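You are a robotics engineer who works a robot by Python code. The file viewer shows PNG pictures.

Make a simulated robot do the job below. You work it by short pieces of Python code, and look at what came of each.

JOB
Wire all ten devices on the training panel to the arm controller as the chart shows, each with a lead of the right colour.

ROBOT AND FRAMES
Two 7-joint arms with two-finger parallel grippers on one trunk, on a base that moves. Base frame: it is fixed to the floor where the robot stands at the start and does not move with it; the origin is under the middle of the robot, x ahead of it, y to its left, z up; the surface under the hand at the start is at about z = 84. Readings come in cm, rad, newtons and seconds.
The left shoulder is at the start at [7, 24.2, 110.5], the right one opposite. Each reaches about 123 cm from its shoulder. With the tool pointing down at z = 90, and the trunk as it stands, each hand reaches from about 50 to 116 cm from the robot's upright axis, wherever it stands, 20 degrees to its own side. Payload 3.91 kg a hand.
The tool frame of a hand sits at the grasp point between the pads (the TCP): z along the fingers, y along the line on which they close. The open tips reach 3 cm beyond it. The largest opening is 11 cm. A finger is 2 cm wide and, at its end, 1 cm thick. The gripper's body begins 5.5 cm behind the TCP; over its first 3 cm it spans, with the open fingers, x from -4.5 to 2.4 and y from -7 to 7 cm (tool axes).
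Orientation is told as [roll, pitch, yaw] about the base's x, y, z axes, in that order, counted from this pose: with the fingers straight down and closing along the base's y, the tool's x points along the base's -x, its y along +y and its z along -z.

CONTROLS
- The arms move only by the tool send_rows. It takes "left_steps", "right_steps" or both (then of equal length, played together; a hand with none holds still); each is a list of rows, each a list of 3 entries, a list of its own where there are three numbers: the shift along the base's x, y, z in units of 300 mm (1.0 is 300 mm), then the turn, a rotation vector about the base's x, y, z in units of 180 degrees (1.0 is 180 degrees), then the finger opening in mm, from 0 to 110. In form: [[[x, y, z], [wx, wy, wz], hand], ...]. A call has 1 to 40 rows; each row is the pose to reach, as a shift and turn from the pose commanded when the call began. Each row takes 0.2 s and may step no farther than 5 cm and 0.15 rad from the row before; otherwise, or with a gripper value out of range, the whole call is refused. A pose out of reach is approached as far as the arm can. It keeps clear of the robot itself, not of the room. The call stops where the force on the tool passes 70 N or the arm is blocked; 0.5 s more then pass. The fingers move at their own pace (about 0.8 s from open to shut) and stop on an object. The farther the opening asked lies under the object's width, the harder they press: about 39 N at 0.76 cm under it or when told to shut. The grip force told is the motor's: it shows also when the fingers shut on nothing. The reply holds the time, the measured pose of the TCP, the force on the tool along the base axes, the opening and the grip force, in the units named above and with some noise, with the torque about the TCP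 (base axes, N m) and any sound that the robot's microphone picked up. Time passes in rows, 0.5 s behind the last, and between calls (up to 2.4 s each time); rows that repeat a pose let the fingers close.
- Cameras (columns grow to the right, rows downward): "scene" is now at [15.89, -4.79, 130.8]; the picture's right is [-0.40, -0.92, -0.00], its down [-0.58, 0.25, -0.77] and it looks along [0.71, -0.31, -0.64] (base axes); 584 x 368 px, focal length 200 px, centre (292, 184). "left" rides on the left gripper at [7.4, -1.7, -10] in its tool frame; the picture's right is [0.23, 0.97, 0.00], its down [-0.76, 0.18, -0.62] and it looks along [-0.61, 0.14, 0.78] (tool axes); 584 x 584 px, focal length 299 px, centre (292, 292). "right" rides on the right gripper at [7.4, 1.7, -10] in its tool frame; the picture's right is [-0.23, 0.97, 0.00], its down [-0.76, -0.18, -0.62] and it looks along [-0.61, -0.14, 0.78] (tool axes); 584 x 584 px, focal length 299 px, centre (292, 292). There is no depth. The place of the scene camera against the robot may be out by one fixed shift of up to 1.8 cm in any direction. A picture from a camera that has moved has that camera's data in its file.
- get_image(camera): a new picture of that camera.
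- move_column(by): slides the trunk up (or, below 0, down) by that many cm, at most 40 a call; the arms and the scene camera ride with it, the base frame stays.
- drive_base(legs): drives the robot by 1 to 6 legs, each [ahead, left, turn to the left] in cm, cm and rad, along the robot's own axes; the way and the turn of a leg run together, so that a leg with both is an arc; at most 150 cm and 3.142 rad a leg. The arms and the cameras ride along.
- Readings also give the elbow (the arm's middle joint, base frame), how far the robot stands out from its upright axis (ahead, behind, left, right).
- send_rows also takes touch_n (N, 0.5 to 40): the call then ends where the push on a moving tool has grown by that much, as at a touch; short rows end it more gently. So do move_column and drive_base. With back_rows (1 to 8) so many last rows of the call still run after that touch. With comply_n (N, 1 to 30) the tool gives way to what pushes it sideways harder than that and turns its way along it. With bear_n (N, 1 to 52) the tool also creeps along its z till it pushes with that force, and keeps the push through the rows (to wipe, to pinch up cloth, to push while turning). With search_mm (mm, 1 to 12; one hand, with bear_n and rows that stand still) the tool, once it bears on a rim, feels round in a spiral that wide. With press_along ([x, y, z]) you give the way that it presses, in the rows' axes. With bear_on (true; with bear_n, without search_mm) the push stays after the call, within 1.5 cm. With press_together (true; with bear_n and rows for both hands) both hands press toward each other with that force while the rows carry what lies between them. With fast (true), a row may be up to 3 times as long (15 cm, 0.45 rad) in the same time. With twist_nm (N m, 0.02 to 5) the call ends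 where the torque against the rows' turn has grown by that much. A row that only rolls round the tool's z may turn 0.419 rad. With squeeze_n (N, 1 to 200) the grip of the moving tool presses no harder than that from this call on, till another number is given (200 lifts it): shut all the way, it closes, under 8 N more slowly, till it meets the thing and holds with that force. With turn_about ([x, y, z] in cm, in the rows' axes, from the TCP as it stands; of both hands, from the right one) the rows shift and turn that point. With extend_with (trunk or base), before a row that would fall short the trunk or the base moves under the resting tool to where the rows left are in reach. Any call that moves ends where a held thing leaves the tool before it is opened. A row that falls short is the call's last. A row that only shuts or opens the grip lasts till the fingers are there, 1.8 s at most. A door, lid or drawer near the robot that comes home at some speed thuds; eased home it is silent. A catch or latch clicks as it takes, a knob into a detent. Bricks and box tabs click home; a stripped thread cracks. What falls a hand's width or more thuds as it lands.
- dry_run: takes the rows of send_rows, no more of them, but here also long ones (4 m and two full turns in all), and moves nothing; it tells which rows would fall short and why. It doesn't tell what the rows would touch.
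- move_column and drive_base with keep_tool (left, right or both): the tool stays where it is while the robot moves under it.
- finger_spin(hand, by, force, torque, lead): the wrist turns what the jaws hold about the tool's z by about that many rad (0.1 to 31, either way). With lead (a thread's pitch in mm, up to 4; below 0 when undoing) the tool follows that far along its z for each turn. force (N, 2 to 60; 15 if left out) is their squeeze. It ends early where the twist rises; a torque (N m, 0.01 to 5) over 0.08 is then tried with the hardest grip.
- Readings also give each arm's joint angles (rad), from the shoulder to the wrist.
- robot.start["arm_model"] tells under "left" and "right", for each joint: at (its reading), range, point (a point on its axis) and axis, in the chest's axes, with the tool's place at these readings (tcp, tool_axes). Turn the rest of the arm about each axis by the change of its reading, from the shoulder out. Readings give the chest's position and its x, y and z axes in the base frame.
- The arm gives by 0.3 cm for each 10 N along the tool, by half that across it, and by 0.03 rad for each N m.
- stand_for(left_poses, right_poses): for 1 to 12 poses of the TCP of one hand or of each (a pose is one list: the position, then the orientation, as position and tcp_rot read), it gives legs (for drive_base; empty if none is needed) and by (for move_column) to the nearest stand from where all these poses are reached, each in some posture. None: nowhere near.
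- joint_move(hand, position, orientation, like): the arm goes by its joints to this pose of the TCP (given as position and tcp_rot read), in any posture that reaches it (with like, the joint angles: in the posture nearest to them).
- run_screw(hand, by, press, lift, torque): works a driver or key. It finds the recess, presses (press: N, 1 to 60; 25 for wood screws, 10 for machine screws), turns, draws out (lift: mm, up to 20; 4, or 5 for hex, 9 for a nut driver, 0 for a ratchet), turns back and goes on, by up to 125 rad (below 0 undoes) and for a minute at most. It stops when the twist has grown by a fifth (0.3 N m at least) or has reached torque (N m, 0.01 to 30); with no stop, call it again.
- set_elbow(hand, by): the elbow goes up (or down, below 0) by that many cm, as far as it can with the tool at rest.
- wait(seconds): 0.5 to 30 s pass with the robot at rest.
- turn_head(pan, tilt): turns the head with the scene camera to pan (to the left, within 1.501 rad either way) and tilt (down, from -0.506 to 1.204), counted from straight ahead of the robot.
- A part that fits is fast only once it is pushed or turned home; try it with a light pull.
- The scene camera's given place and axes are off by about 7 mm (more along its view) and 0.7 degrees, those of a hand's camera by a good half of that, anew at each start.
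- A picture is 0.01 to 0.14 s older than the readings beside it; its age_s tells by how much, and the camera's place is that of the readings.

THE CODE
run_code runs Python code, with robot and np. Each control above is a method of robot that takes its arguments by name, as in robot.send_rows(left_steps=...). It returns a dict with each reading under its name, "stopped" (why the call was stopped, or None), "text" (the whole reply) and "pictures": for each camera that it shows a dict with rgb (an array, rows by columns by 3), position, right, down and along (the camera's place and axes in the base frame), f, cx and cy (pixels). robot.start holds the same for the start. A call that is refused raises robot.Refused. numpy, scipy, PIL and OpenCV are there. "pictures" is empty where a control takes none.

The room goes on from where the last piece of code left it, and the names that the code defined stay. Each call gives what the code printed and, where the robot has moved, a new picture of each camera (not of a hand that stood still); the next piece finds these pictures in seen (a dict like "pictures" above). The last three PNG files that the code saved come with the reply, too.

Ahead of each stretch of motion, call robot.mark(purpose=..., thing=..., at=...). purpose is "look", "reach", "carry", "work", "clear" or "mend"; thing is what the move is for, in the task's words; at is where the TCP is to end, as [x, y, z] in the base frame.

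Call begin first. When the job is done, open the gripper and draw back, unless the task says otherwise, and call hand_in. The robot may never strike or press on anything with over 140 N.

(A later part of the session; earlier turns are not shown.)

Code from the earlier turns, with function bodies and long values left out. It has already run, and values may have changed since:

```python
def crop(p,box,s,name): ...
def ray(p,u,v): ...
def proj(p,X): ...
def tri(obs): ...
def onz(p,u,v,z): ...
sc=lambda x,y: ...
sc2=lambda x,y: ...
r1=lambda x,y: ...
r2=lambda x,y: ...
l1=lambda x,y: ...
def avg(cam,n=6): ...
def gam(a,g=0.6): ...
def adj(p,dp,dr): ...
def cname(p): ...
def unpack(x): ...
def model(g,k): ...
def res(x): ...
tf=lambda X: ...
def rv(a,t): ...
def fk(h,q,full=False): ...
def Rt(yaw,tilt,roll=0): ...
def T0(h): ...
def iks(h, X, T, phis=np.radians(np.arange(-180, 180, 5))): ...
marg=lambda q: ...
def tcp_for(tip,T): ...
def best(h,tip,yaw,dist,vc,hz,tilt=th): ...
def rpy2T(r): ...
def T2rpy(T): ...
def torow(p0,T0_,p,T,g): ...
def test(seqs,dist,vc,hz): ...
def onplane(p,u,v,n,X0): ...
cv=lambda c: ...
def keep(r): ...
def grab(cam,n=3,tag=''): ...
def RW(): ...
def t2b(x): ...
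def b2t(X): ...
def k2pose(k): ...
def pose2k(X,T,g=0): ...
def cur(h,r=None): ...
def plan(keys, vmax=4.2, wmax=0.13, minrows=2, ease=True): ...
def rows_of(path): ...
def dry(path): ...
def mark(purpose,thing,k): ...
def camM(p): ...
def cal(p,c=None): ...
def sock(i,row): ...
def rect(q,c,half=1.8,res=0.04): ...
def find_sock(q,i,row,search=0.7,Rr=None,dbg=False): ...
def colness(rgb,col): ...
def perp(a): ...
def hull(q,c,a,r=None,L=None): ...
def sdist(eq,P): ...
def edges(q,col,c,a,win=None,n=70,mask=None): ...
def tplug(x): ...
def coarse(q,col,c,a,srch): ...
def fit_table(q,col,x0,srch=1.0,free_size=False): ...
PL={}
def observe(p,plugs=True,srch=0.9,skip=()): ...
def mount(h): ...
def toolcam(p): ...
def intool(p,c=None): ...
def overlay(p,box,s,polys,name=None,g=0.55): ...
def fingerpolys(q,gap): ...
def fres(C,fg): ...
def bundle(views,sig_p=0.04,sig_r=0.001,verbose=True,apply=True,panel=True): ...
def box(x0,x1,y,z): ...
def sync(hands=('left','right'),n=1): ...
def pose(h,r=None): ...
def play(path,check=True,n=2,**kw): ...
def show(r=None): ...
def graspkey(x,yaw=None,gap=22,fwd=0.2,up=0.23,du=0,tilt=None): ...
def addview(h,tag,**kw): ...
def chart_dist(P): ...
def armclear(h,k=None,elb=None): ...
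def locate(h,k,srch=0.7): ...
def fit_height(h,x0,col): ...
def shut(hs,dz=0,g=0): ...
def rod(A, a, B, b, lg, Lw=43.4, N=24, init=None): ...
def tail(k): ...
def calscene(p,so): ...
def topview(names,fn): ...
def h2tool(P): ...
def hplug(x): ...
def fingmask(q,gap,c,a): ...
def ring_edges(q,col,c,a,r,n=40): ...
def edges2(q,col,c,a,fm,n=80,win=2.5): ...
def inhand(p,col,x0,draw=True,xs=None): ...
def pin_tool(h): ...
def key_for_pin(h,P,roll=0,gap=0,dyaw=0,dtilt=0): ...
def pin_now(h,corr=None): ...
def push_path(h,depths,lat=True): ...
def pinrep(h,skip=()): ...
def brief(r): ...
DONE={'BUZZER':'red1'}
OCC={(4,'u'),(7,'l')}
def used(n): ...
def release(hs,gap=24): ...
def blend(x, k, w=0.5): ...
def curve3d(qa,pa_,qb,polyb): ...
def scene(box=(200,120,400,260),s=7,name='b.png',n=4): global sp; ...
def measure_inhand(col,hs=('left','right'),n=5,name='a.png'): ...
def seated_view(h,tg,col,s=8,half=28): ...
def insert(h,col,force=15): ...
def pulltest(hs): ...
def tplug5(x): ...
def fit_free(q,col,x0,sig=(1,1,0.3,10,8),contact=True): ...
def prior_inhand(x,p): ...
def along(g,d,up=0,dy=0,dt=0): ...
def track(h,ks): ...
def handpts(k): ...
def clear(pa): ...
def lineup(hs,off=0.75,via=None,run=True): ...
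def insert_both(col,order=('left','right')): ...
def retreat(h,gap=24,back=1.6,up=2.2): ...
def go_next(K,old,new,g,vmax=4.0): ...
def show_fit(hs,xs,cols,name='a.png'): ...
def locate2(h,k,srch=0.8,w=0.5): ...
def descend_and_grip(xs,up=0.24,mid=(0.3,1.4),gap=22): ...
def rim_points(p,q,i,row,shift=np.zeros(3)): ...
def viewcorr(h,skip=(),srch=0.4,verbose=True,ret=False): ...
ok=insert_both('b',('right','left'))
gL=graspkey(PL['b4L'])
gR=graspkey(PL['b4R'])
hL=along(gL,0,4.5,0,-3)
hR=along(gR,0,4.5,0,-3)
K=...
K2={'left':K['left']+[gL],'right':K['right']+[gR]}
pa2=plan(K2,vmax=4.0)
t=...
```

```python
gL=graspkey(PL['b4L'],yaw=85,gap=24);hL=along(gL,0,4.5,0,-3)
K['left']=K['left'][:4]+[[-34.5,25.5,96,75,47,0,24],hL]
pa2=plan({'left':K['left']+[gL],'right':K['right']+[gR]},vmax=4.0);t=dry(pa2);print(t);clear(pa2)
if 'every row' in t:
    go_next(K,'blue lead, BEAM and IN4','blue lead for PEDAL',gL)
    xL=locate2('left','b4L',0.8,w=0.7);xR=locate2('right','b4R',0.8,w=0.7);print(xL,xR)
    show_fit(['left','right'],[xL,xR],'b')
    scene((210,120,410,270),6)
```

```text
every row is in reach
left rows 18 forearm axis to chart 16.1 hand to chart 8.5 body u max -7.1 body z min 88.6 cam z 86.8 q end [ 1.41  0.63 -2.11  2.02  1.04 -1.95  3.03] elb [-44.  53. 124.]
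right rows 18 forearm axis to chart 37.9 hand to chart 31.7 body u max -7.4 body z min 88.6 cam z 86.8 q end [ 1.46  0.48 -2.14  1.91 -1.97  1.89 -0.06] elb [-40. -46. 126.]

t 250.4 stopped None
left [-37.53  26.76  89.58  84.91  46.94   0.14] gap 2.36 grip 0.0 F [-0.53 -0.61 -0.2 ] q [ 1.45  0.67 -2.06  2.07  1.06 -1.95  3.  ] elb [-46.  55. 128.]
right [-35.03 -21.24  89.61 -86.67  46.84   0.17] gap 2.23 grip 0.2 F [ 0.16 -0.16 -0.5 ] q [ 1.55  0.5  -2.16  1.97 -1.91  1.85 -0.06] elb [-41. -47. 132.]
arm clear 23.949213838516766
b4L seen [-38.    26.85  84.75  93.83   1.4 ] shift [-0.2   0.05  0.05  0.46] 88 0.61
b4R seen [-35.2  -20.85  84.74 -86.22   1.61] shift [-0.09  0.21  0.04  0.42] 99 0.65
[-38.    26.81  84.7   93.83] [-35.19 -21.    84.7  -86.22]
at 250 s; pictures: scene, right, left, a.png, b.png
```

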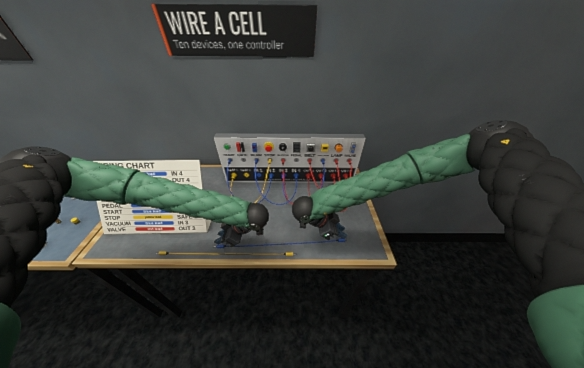

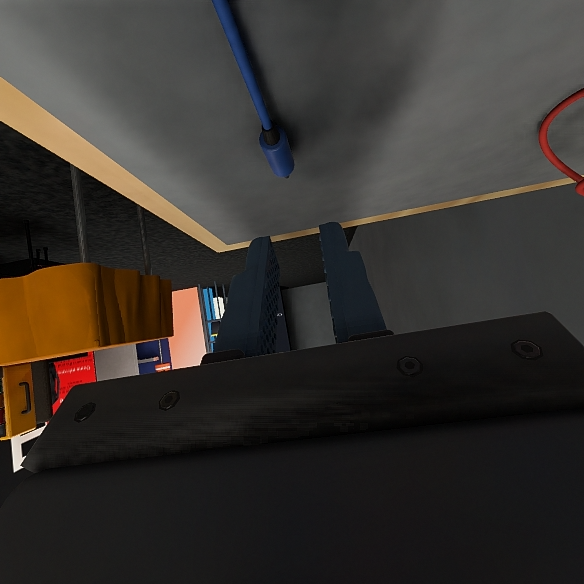

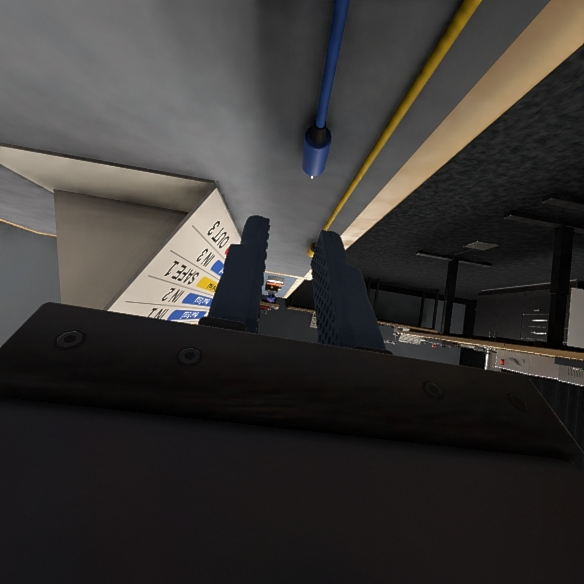

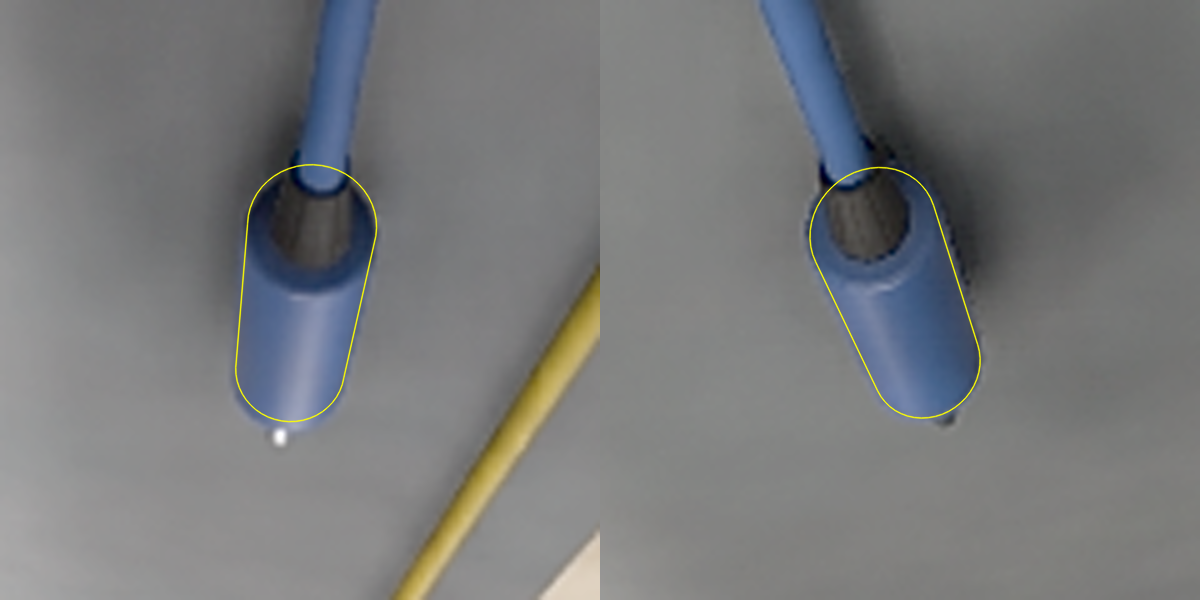

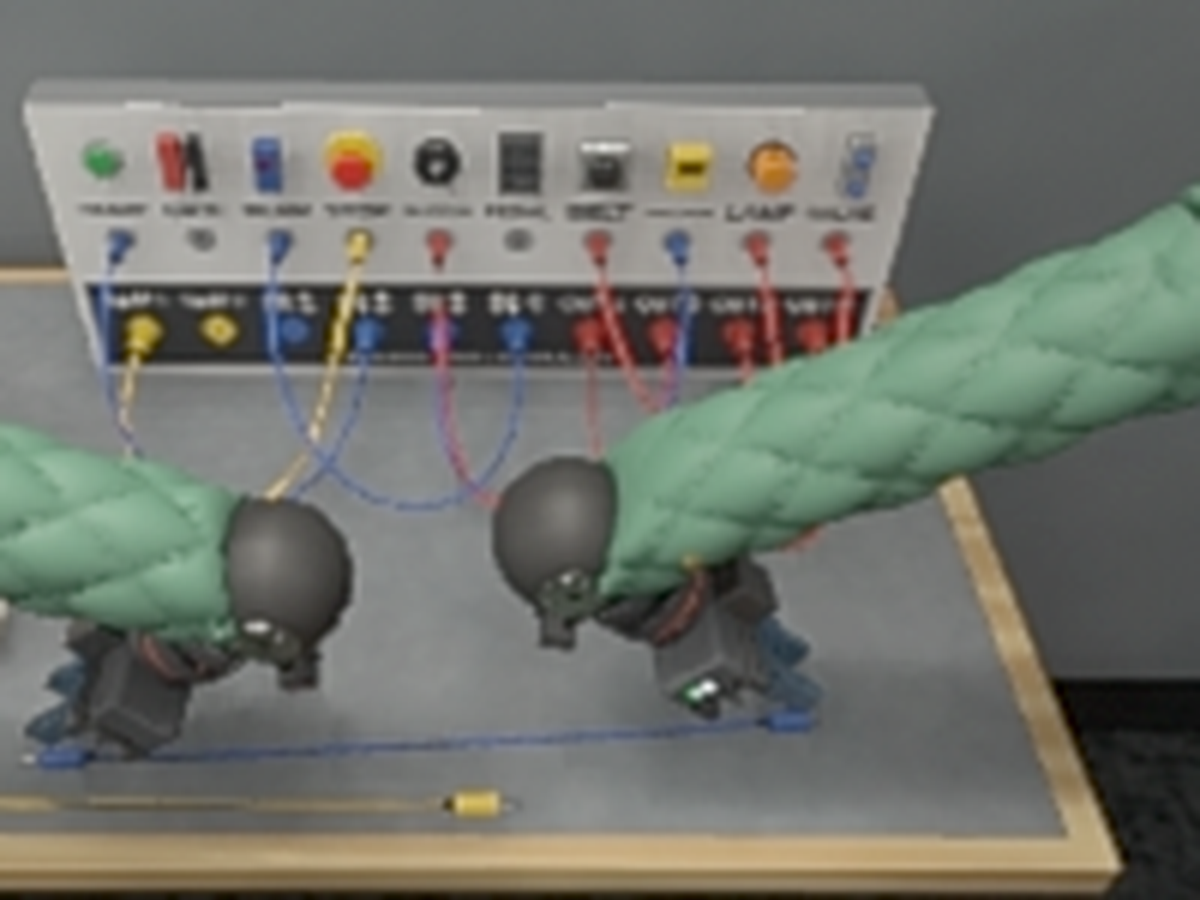

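```python
xL2=xL.copy();xL2[3]=84.5
ok=descend_and_grip({'left':xL2,'right':xR},gap=23);print(ok);show()
```

```text
tip-target {'left': array([-0.27,  0.17, -0.09]), 'right': array([ 0.15, -0.05, -0.09])}
{'left': (1.16, array([-2.1 ,  0.85,  3.8 ]), array([-0.25,  0.  , -0.08,  0.  , -0.19])), 'right': (1.16, array([ 0.86, -0.33,  0.1 ]), array([-0.14,  0.  , -0.09,  0.  , -0.38]))}
True
t 253.7 stopped None
left [-38.18  27.07  84.78  84.46  50.19  -0.05] gap 1.16 grip 39.0 F [-2.1   0.85  3.8 ] q [ 1.41  0.62 -2.12  2.01  1.02 -1.94  3.03] elb [-45.  53. 125.]
right [-35.12 -21.14  84.79 -86.41  50.38  -0.05] gap 1.16 grip 39.3 F [ 0.86 -0.33  0.1 ] q [ 1.49  0.44 -2.2   1.9  -1.95  1.86 -0.04] elb [-40. -45. 128.]
at 254 s; pictures: scene, right, left
```

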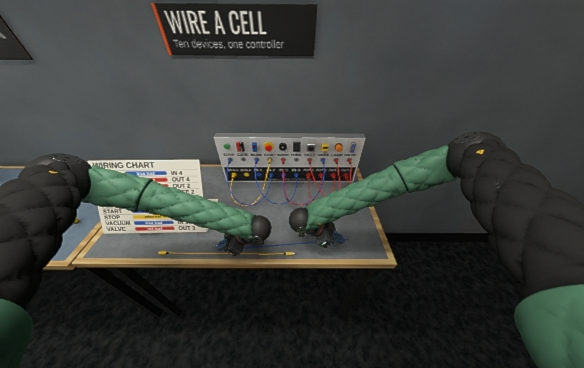

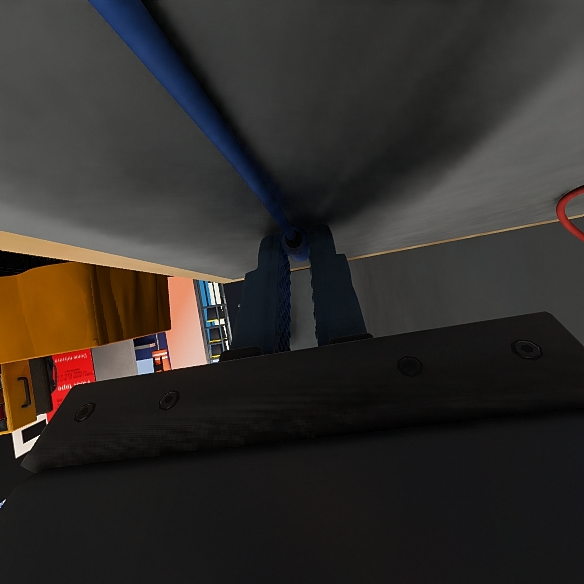

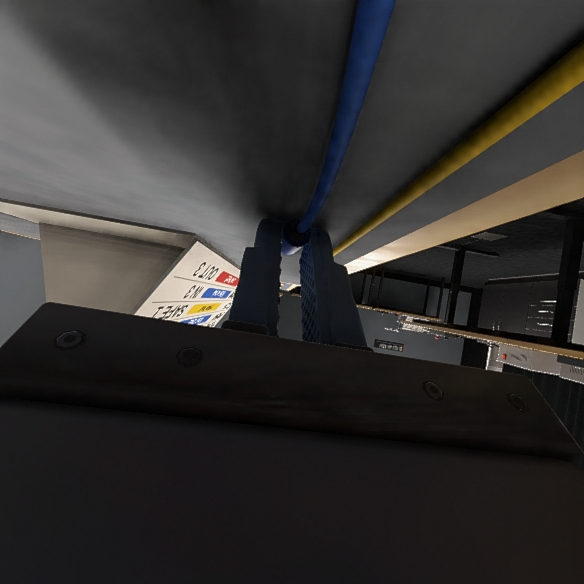

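```python
TG={'left':(2,'l'),'right':(5,'u')};ROLL={'left':-8,'right':0}
K={'left':[cur('left')+[0,-0.2,2.5,0,0,0,0],[-33,24.5,97,58,48,0,0],[-18,20,103,18,49,-4,0],[-7.3,18.7,96,0,49,-8,0]],
   'right':[cur('right')+[0,0.2,2.5,0,0,0,0],[-31,-17.5,97,-58,48,0,0],[-17,-7.5,102.5,-18,49,0,0],[-6.5,cv(5),99.6,0,49,0,0]]}
pa=plan(K,vmax=4.0);print(dry(pa));clear(pa)
print([round(float(np.linalg.norm(a[:3]-b[:3])),1) for a,b in zip(pa['left'],pa['right'])])
K3={'left':K['left']+[[-6,18.4,90.2,0,49,-8,0],[-1.3,16,89.7,0,49,-8,0]],'right':K['right']+[[-3,cv(5),99.2,0,49,0,0],[-1.3,cv(5),99.2,0,49,0,0]]}
p3=plan(K3,vmax=4.0);print(dry(p3));clear(p3)
```

```text
every row is in reach
left rows 16 forearm axis to chart 13.6 hand to chart 8.7 body u max -12.1 body z min 90.4 cam z 88.6 q end [ 1.71  0.7  -2.23  1.83  0.43 -0.79  1.91] elb [-46.  57. 137.]
right rows 16 forearm axis to chart 38.2 hand to chart 31.9 body u max -11.3 body z min 90.4 cam z 88.5 q end [ 1.8   0.36 -2.26  1.76 -2.51  0.97 -1.21] elb [-38. -41. 143.]
[48.0, 46.8, 45.6, 44.3, 42.9, 41.2, 39.0, 36.5, 33.8, 31.1, 28.6, 26.3, 24.4, 23.1, 22.4, 22.2]
every row is in reach
left rows 18 forearm axis to chart 10.4 hand to chart 8.6 body u max -6.1 body z min 90.5 cam z 88.7 q end [ 1.6   0.57 -2.21  1.61  0.41 -0.71  1.93] elb [-42.  51. 133.]
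right rows 18 forearm axis to chart 37.7 hand to chart 31.9 body u max -6.1 body z min 90.5 cam z 88.7 q end [ 1.78  0.33 -2.26  1.62 -2.46  0.89 -1.27] elb [-38. -39. 142.]
at 254 s; pictures: scene
```

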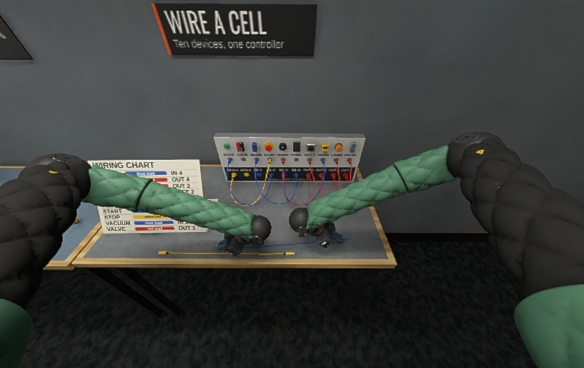

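```python
ROLL={'left':-6,'right':0};K['left'][3][5]=-6;K['left'][2][5]=-3
pa=plan(K,vmax=4.0)
mark('carry','blue lead, plugs to IN1 and PEDAL',key_for_pin('left',sock(2,'l')+[-0.75,0,0],roll=-6))
r=play(pa,n=3);print(brief(r));show()
measure_inhand('b')
scene((210,120,410,270),6)
```

```text
t 257.4 stopped None
left [-7.14 18.66 95.87  0.19 48.73 -6.08] gap 1.15 grip 38.5 F [0.34 0.23 0.  ] q [ 1.68  0.71 -2.17  1.83  0.44 -0.84  1.84] elb [-47.  57. 137.]
right [-6.54 -3.15 99.59  0.15 48.66  0.14] gap 1.16 grip 39.0 F [-0.5  -0.07 -0.2 ] q [ 1.78  0.39 -2.22  1.77 -2.52  1.   -1.24] elb [-40. -42. 142.]
left inhand [-0.26 -0.02 -0.16 -0.83  0.52] prior [-0.25  0.   -0.08  0.   -0.19] bias 0.59 rs 0.38 n 33 29 rms 0.73 pin tip [ 2.34 -0.06 -0.13]
right inhand [-0.15 -0.03 -0.12 -1.03  2.13] prior [-0.14  0.   -0.09  0.   -0.38] bias 0.25 rs 0.38 n 37 28 rms 0.44 pin tip [ 2.45 -0.08 -0.02]
at 258 s; pictures: scene, right, left, a.png, b.png
```

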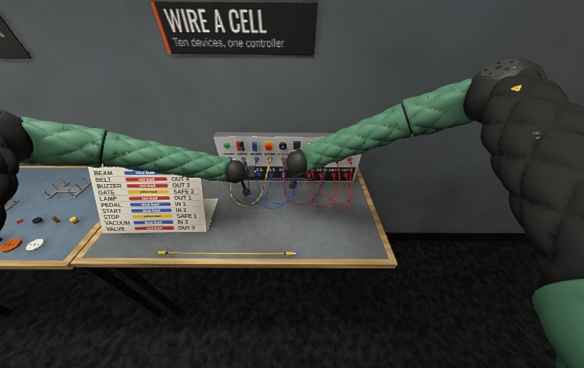

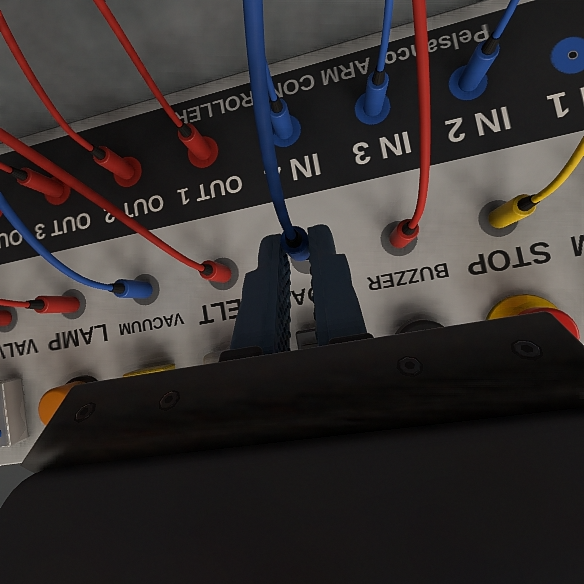

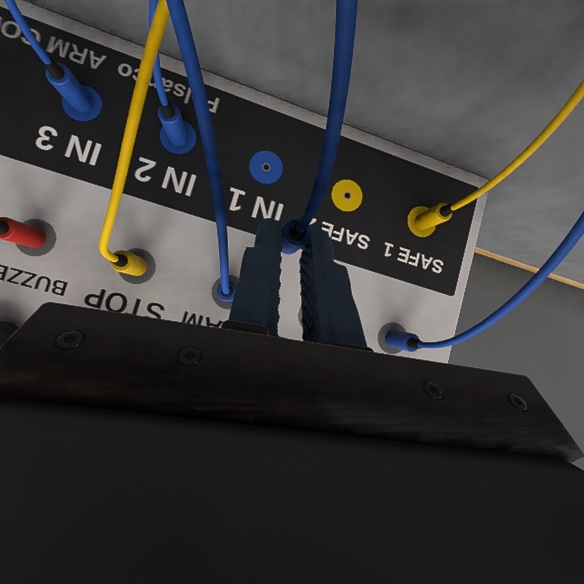

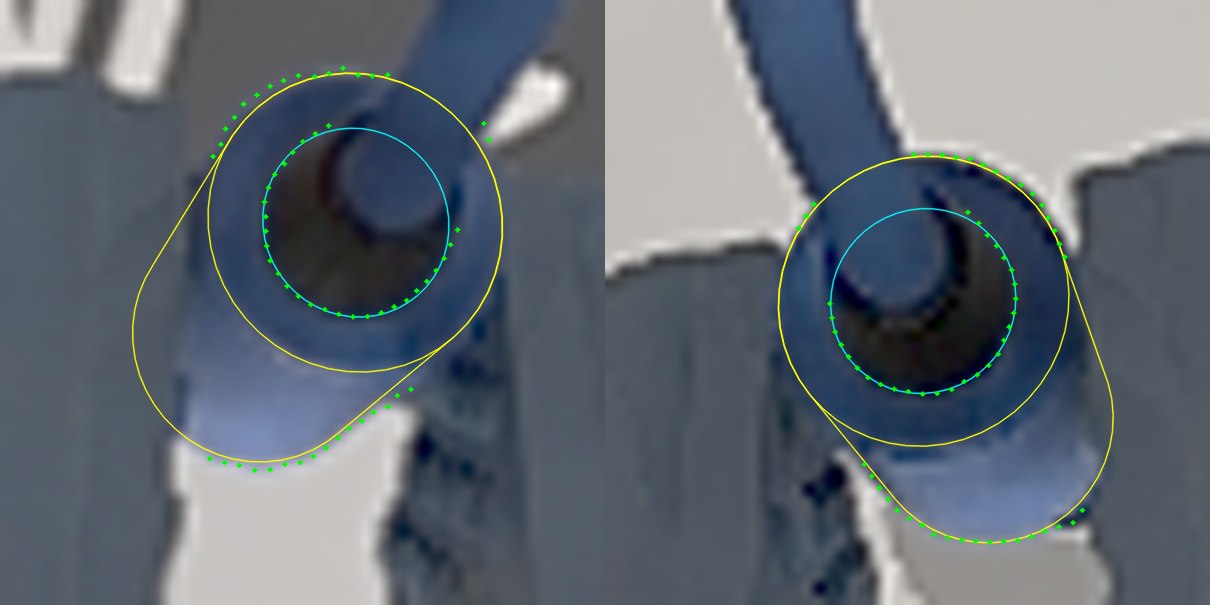

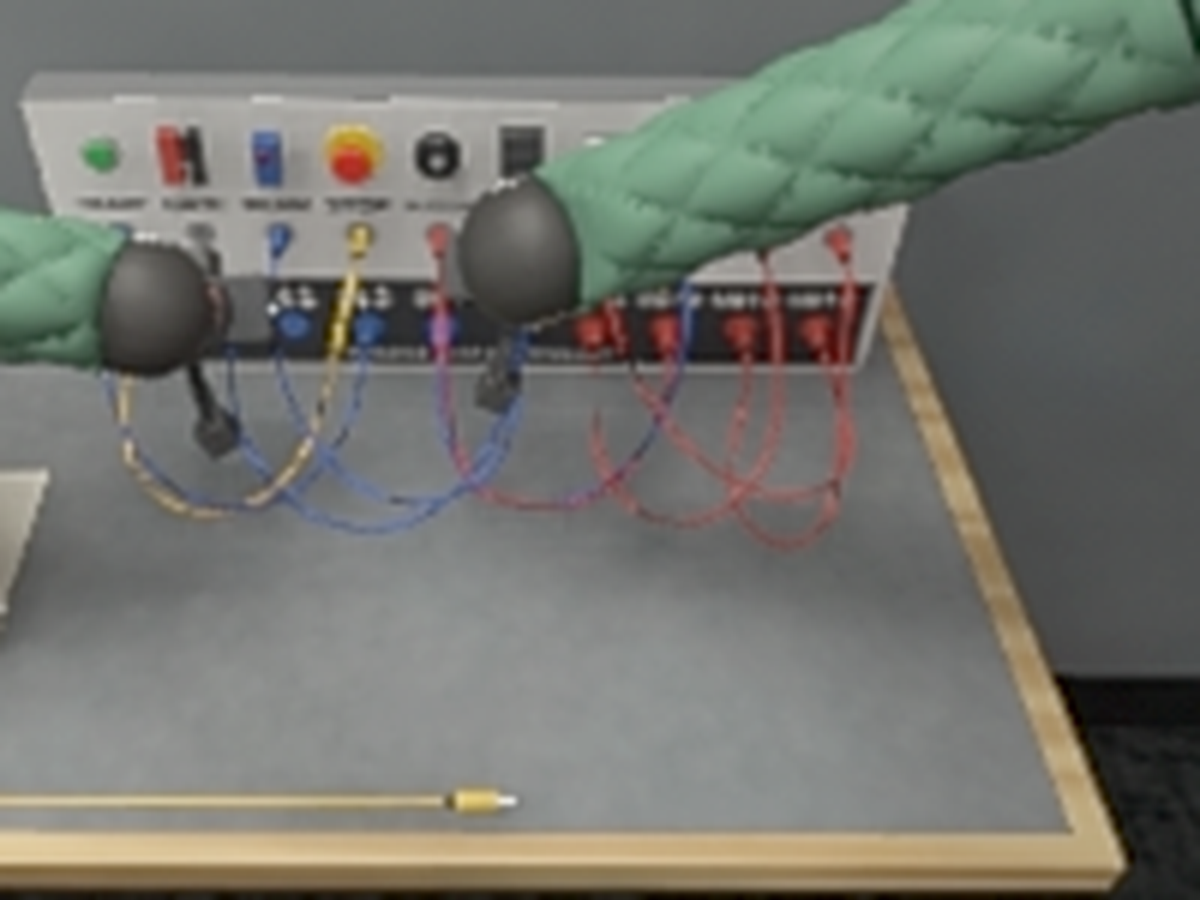

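```python
C={h:viewcorr(h,OCC,verbose=False) for h in('left','right')}
kk={h:key_for_pin(h,sock(*TG[h])+[-0.75,0,0]-0.5*C[h],roll=ROLL[h]) for h in C};print(C,kk)
cR=cur('right');kR=kk['right'];kL=kk['left']
K={'left':[[-7.0,18.4,91.6,0,49,-6,0],[-5.2,17.0,90.0,*kL[3:6],0],kL],'right':[cR+(kR-cR)*0.4,cR+(kR-cR)*0.75,kR]}
pa=plan(K,vmax=2.0);clear(pa)
r=play(pa,n=3,touch_n=4);print(brief(r));show()
e={h:pinrep(h,OCC) for h in('left','right')}
scene((210,120,410,270),6)
```

```text
{'left': array([ 0.01, -0.05, -0.05]), 'right': array([ 0.07,  0.03, -0.07])} {'left': array([-3.  , 16.03, 89.65,  0.83, 49.55, -6.  ,  0.  ]), 'right': array([-3.13, -3.18, 99.08,  1.03, 48.51,  0.  ,  0.  ])}
left rows 7 forearm axis to chart 11.2 hand to chart 9.2 body u max -7.8 body z min 92.7 cam z 91.3 q end [ 1.57  0.61 -2.15  1.67  0.4  -0.81  1.88] elb [-43.  52. 131.]
right rows 7 forearm axis to chart 38.1 hand to chart 31.9 body u max -7.8 body z min 102.9 cam z 101.3 q end [ 1.77  0.37 -2.22  1.68 -2.48  0.92 -1.3 ] elb [-38. -41. 141.]

t 262.8 stopped None
left [-3.07 16.1  89.66  0.6  49.46 -5.9 ] gap 1.15 grip 39.0 F [-0.14  1.01 -0.3 ] q [ 1.57  0.61 -2.14  1.67  0.38 -0.81  1.88] elb [-44.  52. 132.]
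right [-3.15 -3.23 99.14  1.28 48.54  0.14] gap 1.16 grip 39.3 F [-0.83  0.24 -1.5 ] q [ 1.76  0.38 -2.22  1.69 -2.5   0.93 -1.29] elb [-39. -42. 142.]
left (2, 'l') pin-socket [-0.79  0.1   0.03] axis [ 1. -0.  0.] F [-0.14  1.01 -0.3 ] gap 1.15 corr [ 0.04  0.02 -0.  ]
right (5, 'u') pin-socket [-0.78 -0.12  0.02] axis [1.   0.   0.01] F [-0.83  0.24 -1.5 ] gap 1.16 corr [ 0.02 -0.06 -0.08]
at 263 s; pictures: scene, right, left, b.png
```

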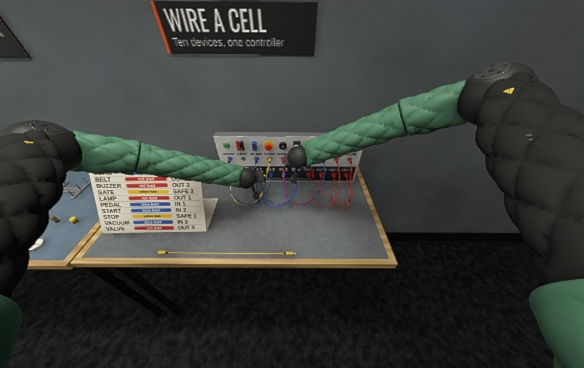

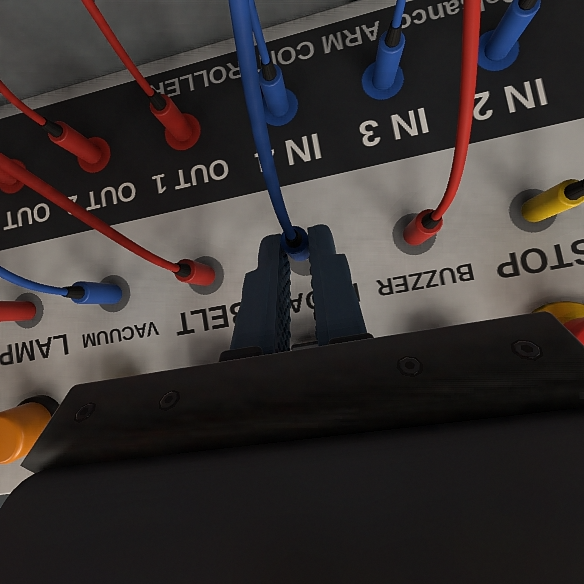

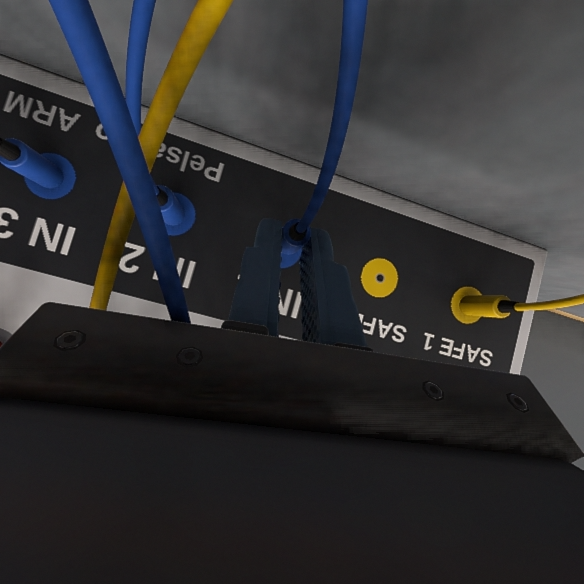

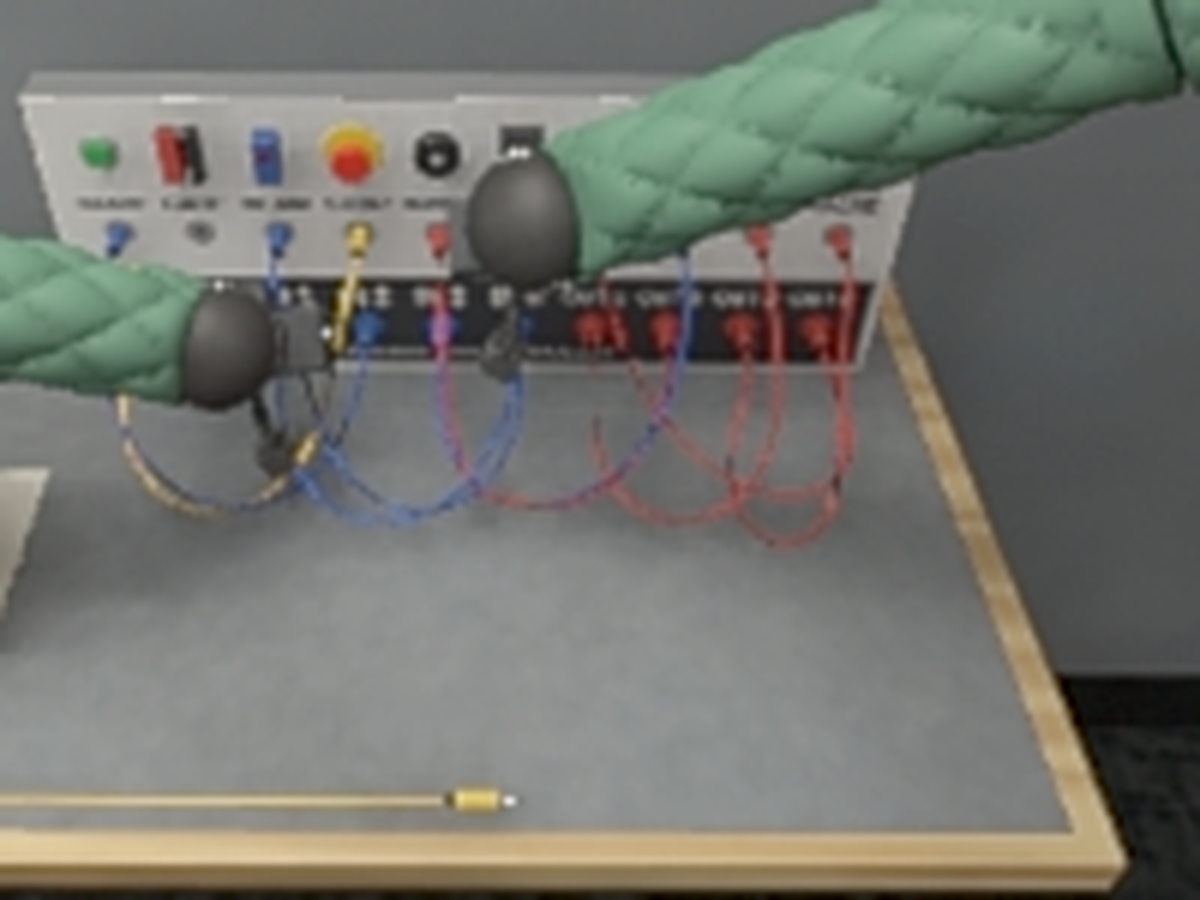

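```python
ok=insert_both('b',('left','right'));print(ok);show()
scene((210,120,410,270),6)
```

```text
left (2, 'l') pin-socket [-0.79  0.1   0.03] axis [ 1. -0.  0.] F [-0.14  1.01 -0.3 ] gap 1.15 corr [ 0.04  0.02 -0.  ]
heard: snap | stopped in row 10 (left hand): the force on the tool changed by as much as was asked; the comman
left (2, 'l') pin-socket [ 1.07 -0.01  0.06] axis [ 1. -0.  0.] F [-1.68 -0.06 -0.8 ] gap 1.15 corr [0.01 0.13 0.03]
right (5, 'u') pin-socket [-0.73 -0.14 -0.03] axis [1.   0.   0.01] F [-0.63 -0.01 -0.3 ] gap 1.16 corr [ 0.04 -0.07 -0.1 ]
heard: snap | stopped in row 10 (right hand): the force on the tool changed by as much as was asked; the comma
right (5, 'u') pin-socket [1.16 0.02 0.08] axis [1.   0.   0.01] F [-2.74 -2.45  1.1 ] gap 1.16 corr [-0.02 -0.04 -0.03]
pull: 
   left moved -0.01 F [ 1.07  0.59 -1.  ]
   right moved -0.07 F [0.59 0.42 1.3 ]
left (2, 'l') pin-socket [ 1.07 -0.02  0.06] axis [ 1. -0.  0.] F [ 1.07  0.59 -1.  ] gap 1.15 corr [0.02 0.13 0.03]
right (5, 'u') pin-socket [1.15 0.02 0.08] axis [1.   0.   0.02] F [0.59 0.42 1.3 ] gap 1.16 corr [ 0.04 -0.03 -0.05]
True
t 268.7 stopped None
left [-1.19 15.88 89.67  0.64 49.45 -5.67] gap 1.15 grip 39.0 F [ 1.07  0.59 -1.  ] q [ 1.56  0.6  -2.13  1.62  0.41 -0.79  1.85] elb [-44.  52. 132.]
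right [-1.25 -3.12 99.17  1.11 48.79  0.07] gap 1.16 grip 38.9 F [0.59 0.42 1.3 ] q [ 1.76  0.36 -2.21  1.64 -2.48  0.91 -1.32] elb [-39. -41. 141.]
at 269 s; pictures: scene, right, left, b.png
```

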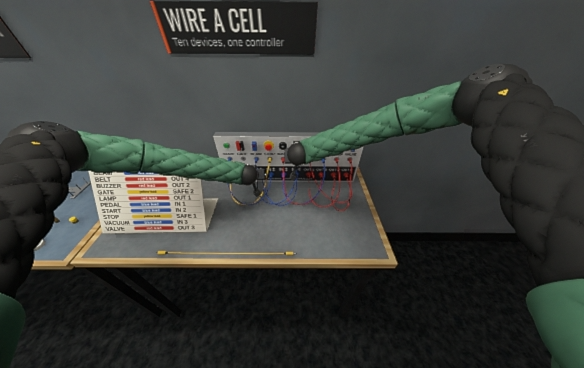

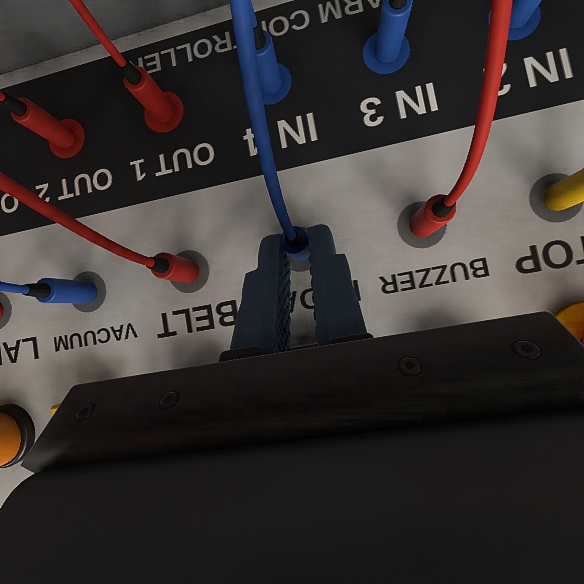

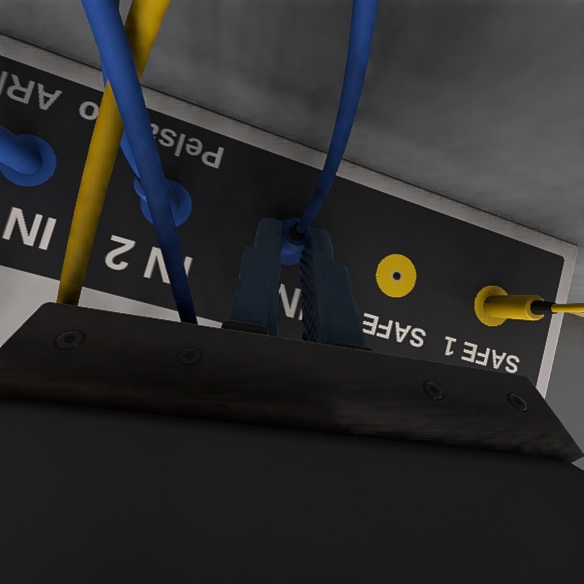

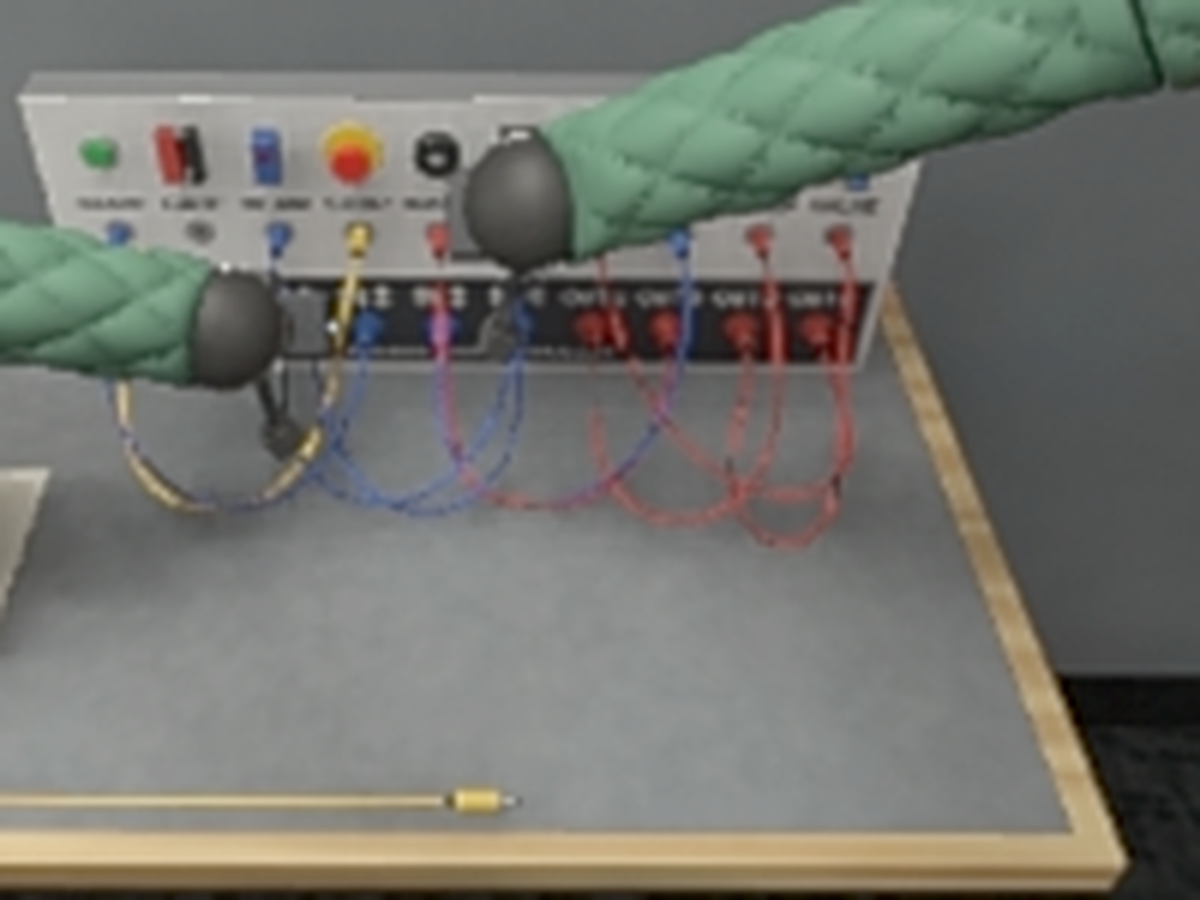

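```python
DONE['PEDAL']='b4';used('b4')
gL=graspkey(PL['y2L']);gR=graspkey(PL['y2R'])
hL=along(gL,0,4.5,0,-3);hR=along(gR,0,4.5,0,-3)
K={'left':[retreat('left',back=2.4,up=2.0),[-7,18.2,96,0,49,-4,24],[-14,20.5,103,6,48,0,24],[-30,29,106.5,30,47,0,24],[-41.5,42,98.5,72,47,0,22],hL],
   'right':[retreat('right'),[-6,-3.5,102.8,0,48,0,24],[-13,-4.5,104.5,-10,48,0,24],[-28,-5,103,-45,47,0,24],[-38.5,-1.8,96,-78,47,0,22],hR]}
pa2=plan({'left':K['left']+[gL],'right':K['right']+[gR]},vmax=4.0);t=dry(pa2);print(t);clear(pa2)
W=lambda k:(lambda X,T:b2t(X-19*T[:,2]))(*k2pose(k))
print([round(float(np.linalg.norm(W(a)-W(b))),1) for a,b in zip(pa2['left'],pa2['right'])])
```

```text
every row is in reach
left rows 21 forearm axis to chart 11.6 hand to chart 5.5 body u max -7.7 body z min 88.6 cam z 86.8 q end [ 1.5   1.   -2.23  2.07  0.85 -1.81  2.84] elb [-58.  68. 128.]
right rows 21 forearm axis to chart 23.7 hand to chart 20.5 body u max -7.0 body z min 88.6 cam z 86.8 q end [ 1.38  0.13 -2.04  1.77 -1.72  1.99  0.19] elb [-36. -28. 121.]
[23.0, 23.4, 23.8, 22.6, 21.0, 19.7, 18.4, 17.2, 16.4, 15.8, 15.3, 14.8, 14.4, 14.1, 13.8, 13.8, 14.2, 15.3, 15.9, 15.0, 14.4]
at 269 s; pictures: scene
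```

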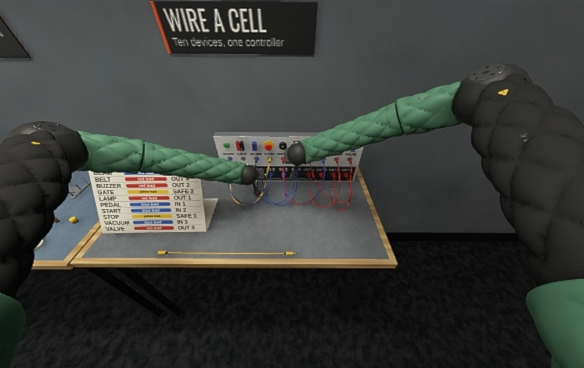

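```python
print([round(float(chart_dist(np.array(handpts(k))).min()),1) for k in pa2['left']])
go_next(K,'blue lead, IN1 and PEDAL','yellow lead for GATE',gL)
xL=locate2('left','y2L',1.5,w=0.9);xR=locate2('right','y2R',1.5,w=0.9);print(xL,xR)
show_fit(['left','right'],[xL,xR],'y')
scene((150,120,400,280),5)
```

```text
[12.2, 11.1, 9.7, 9.4, 9.0, 9.2, 9.2, 8.3, 8.8, 10.4, 11.3, 12.3, 13.5, 14.4, 14.6, 14.0, 12.4, 9.8, 7.5, 6.2, 5.5]

t 273.8 stopped None
left [-40.51  47.88  89.32  89.36  46.97   0.41] gap 2.26 grip 0.2 F [-0.55  0.65 -0.1 ] q [ 1.55  1.06 -2.19  2.13  0.88 -1.82  2.79] elb [-61.  69. 131.]
right [-40.92  -0.38  89.61 -90.28  47.08   0.2 ] gap 2.25 grip 0.1 F [ 0.09  0.35 -0.3 ] q [ 1.6   0.07 -2.19  1.84 -1.55  1.77  0.21] elb [-36. -25. 134.]
arm clear 18.05788538016909
y2L seen [-40.88  47.61  84.78  90.04   0.77] shift [-0.28 -0.09  0.08  0.52] 104 0.85
y2R seen [-41.12   0.2   84.91 -90.52   0.91] shift [-0.12  0.2   0.2  -0.04] 108 0.92
[-40.88  47.69  84.7   90.04] [-41.12   0.02  84.7  -90.52]
at 274 s; pictures: scene, right, left, a.png, b.png
```

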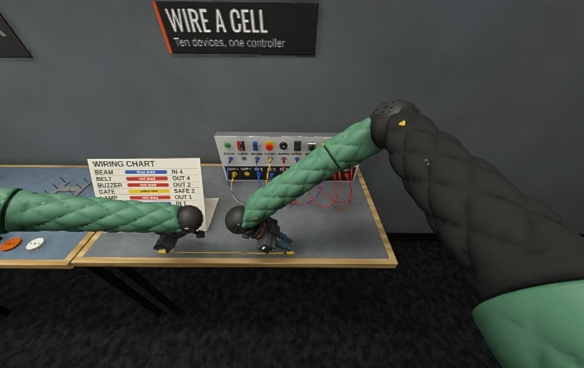

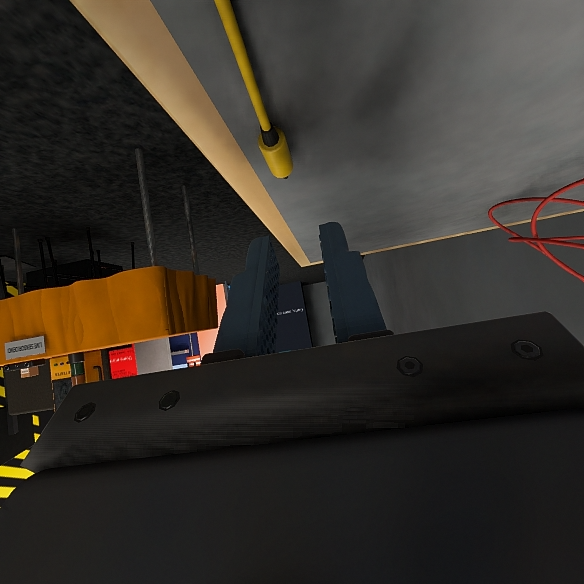

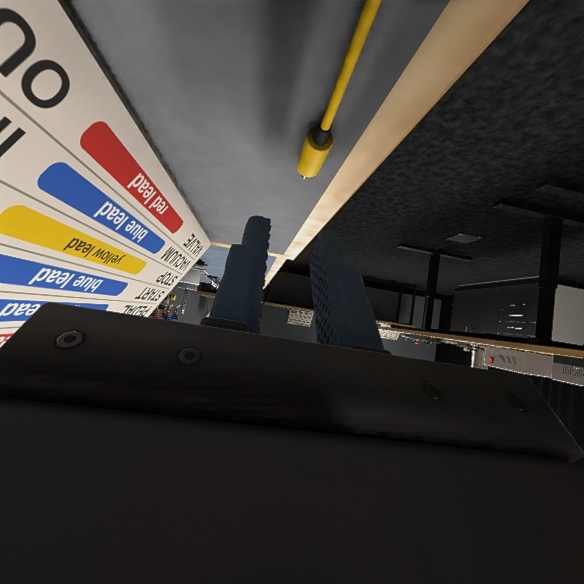

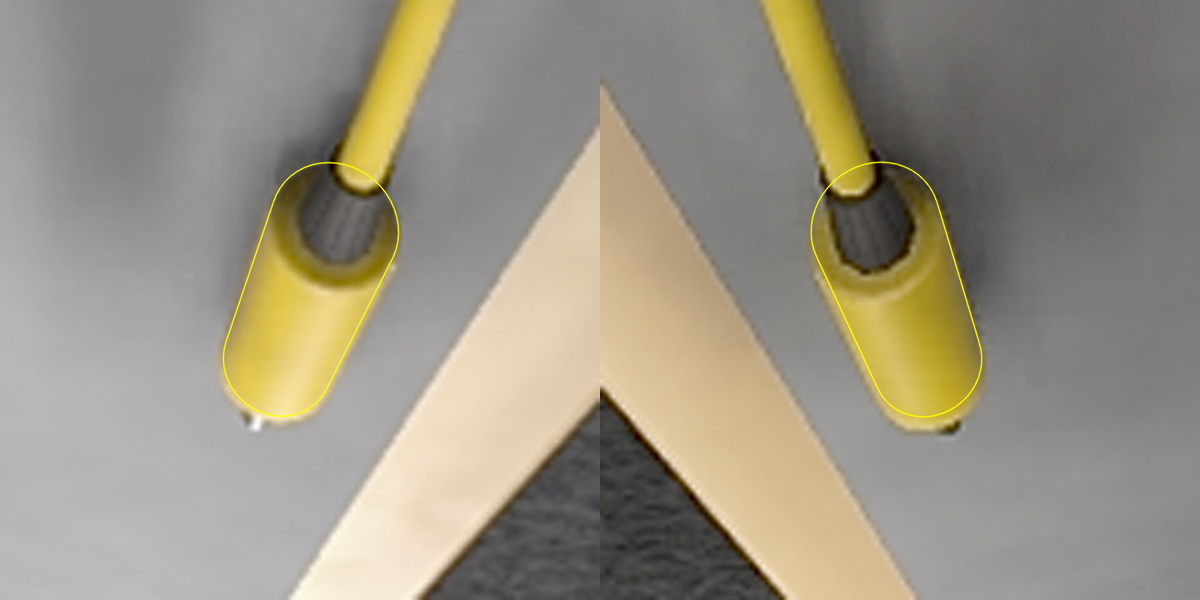

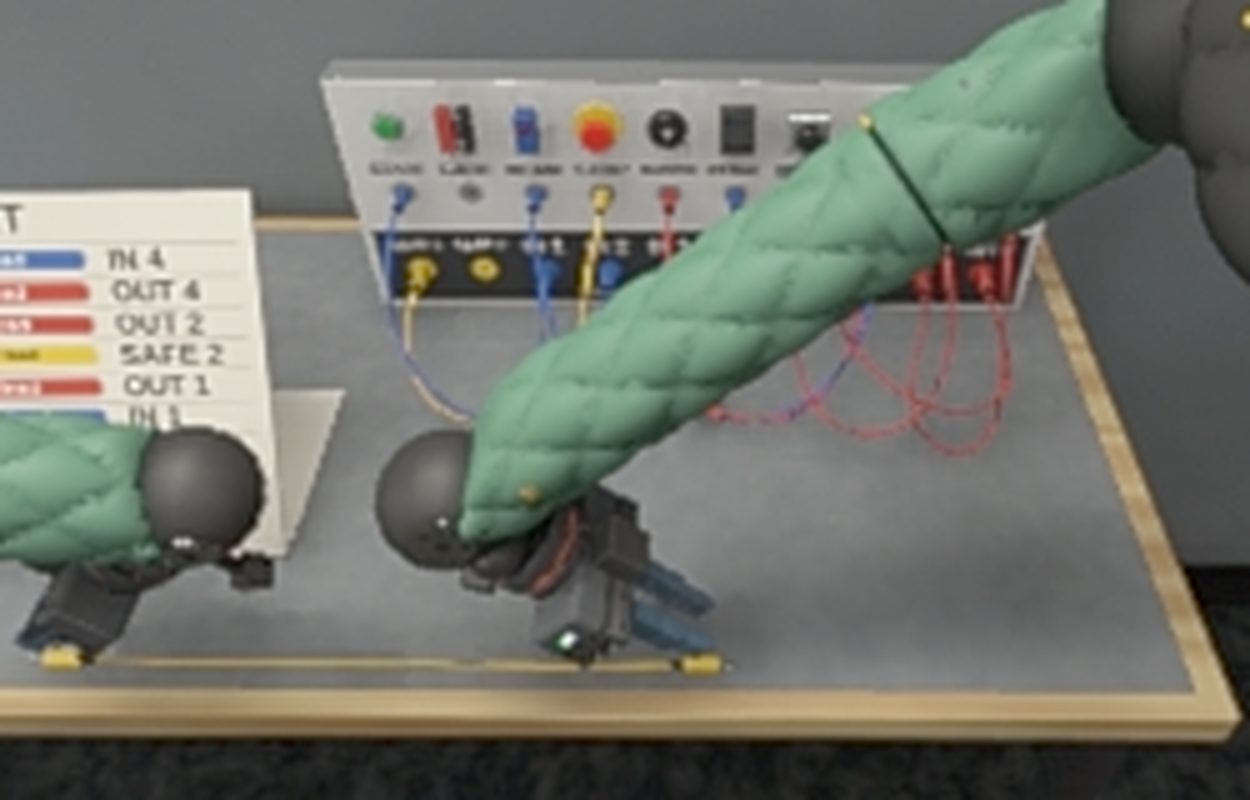

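```python
xL[1]=47.75;xR[1]=-0.08
ok=descend_and_grip({'left':xL,'right':xR});print(ok);show()
```

```text
tip-target {'left': array([-0.12,  0.1 , -0.04]), 'right': array([ 0.17,  0.14, -0.23])}
{'left': (1.16, array([0.53, 0.29, 0.  ]), array([-0.29,  0.  , -0.22,  0.  ,  0.25])), 'right': (1.18, array([0.45, 1.43, 1.4 ]), array([-0.22,  0.  , -0.24,  0.  ,  0.33]))}
True
t 277.1 stopped None
left [-40.99  48.04  84.93  90.41  49.75  -0.06] gap 1.16 grip 38.9 F [0.53 0.29 0.  ] q [ 1.43  1.02 -2.15  2.07  0.82 -1.84  2.83] elb [-60.  68. 128.]
right [-41.21  -0.31  84.94 -90.61  49.67  -0.02] gap 1.18 grip 38.9 F [0.45 1.43 1.4 ] q [ 1.54  0.03 -2.23  1.76 -1.57  1.78  0.21] elb [-36. -23. 130.]
at 277 s; pictures: scene, right, left
```

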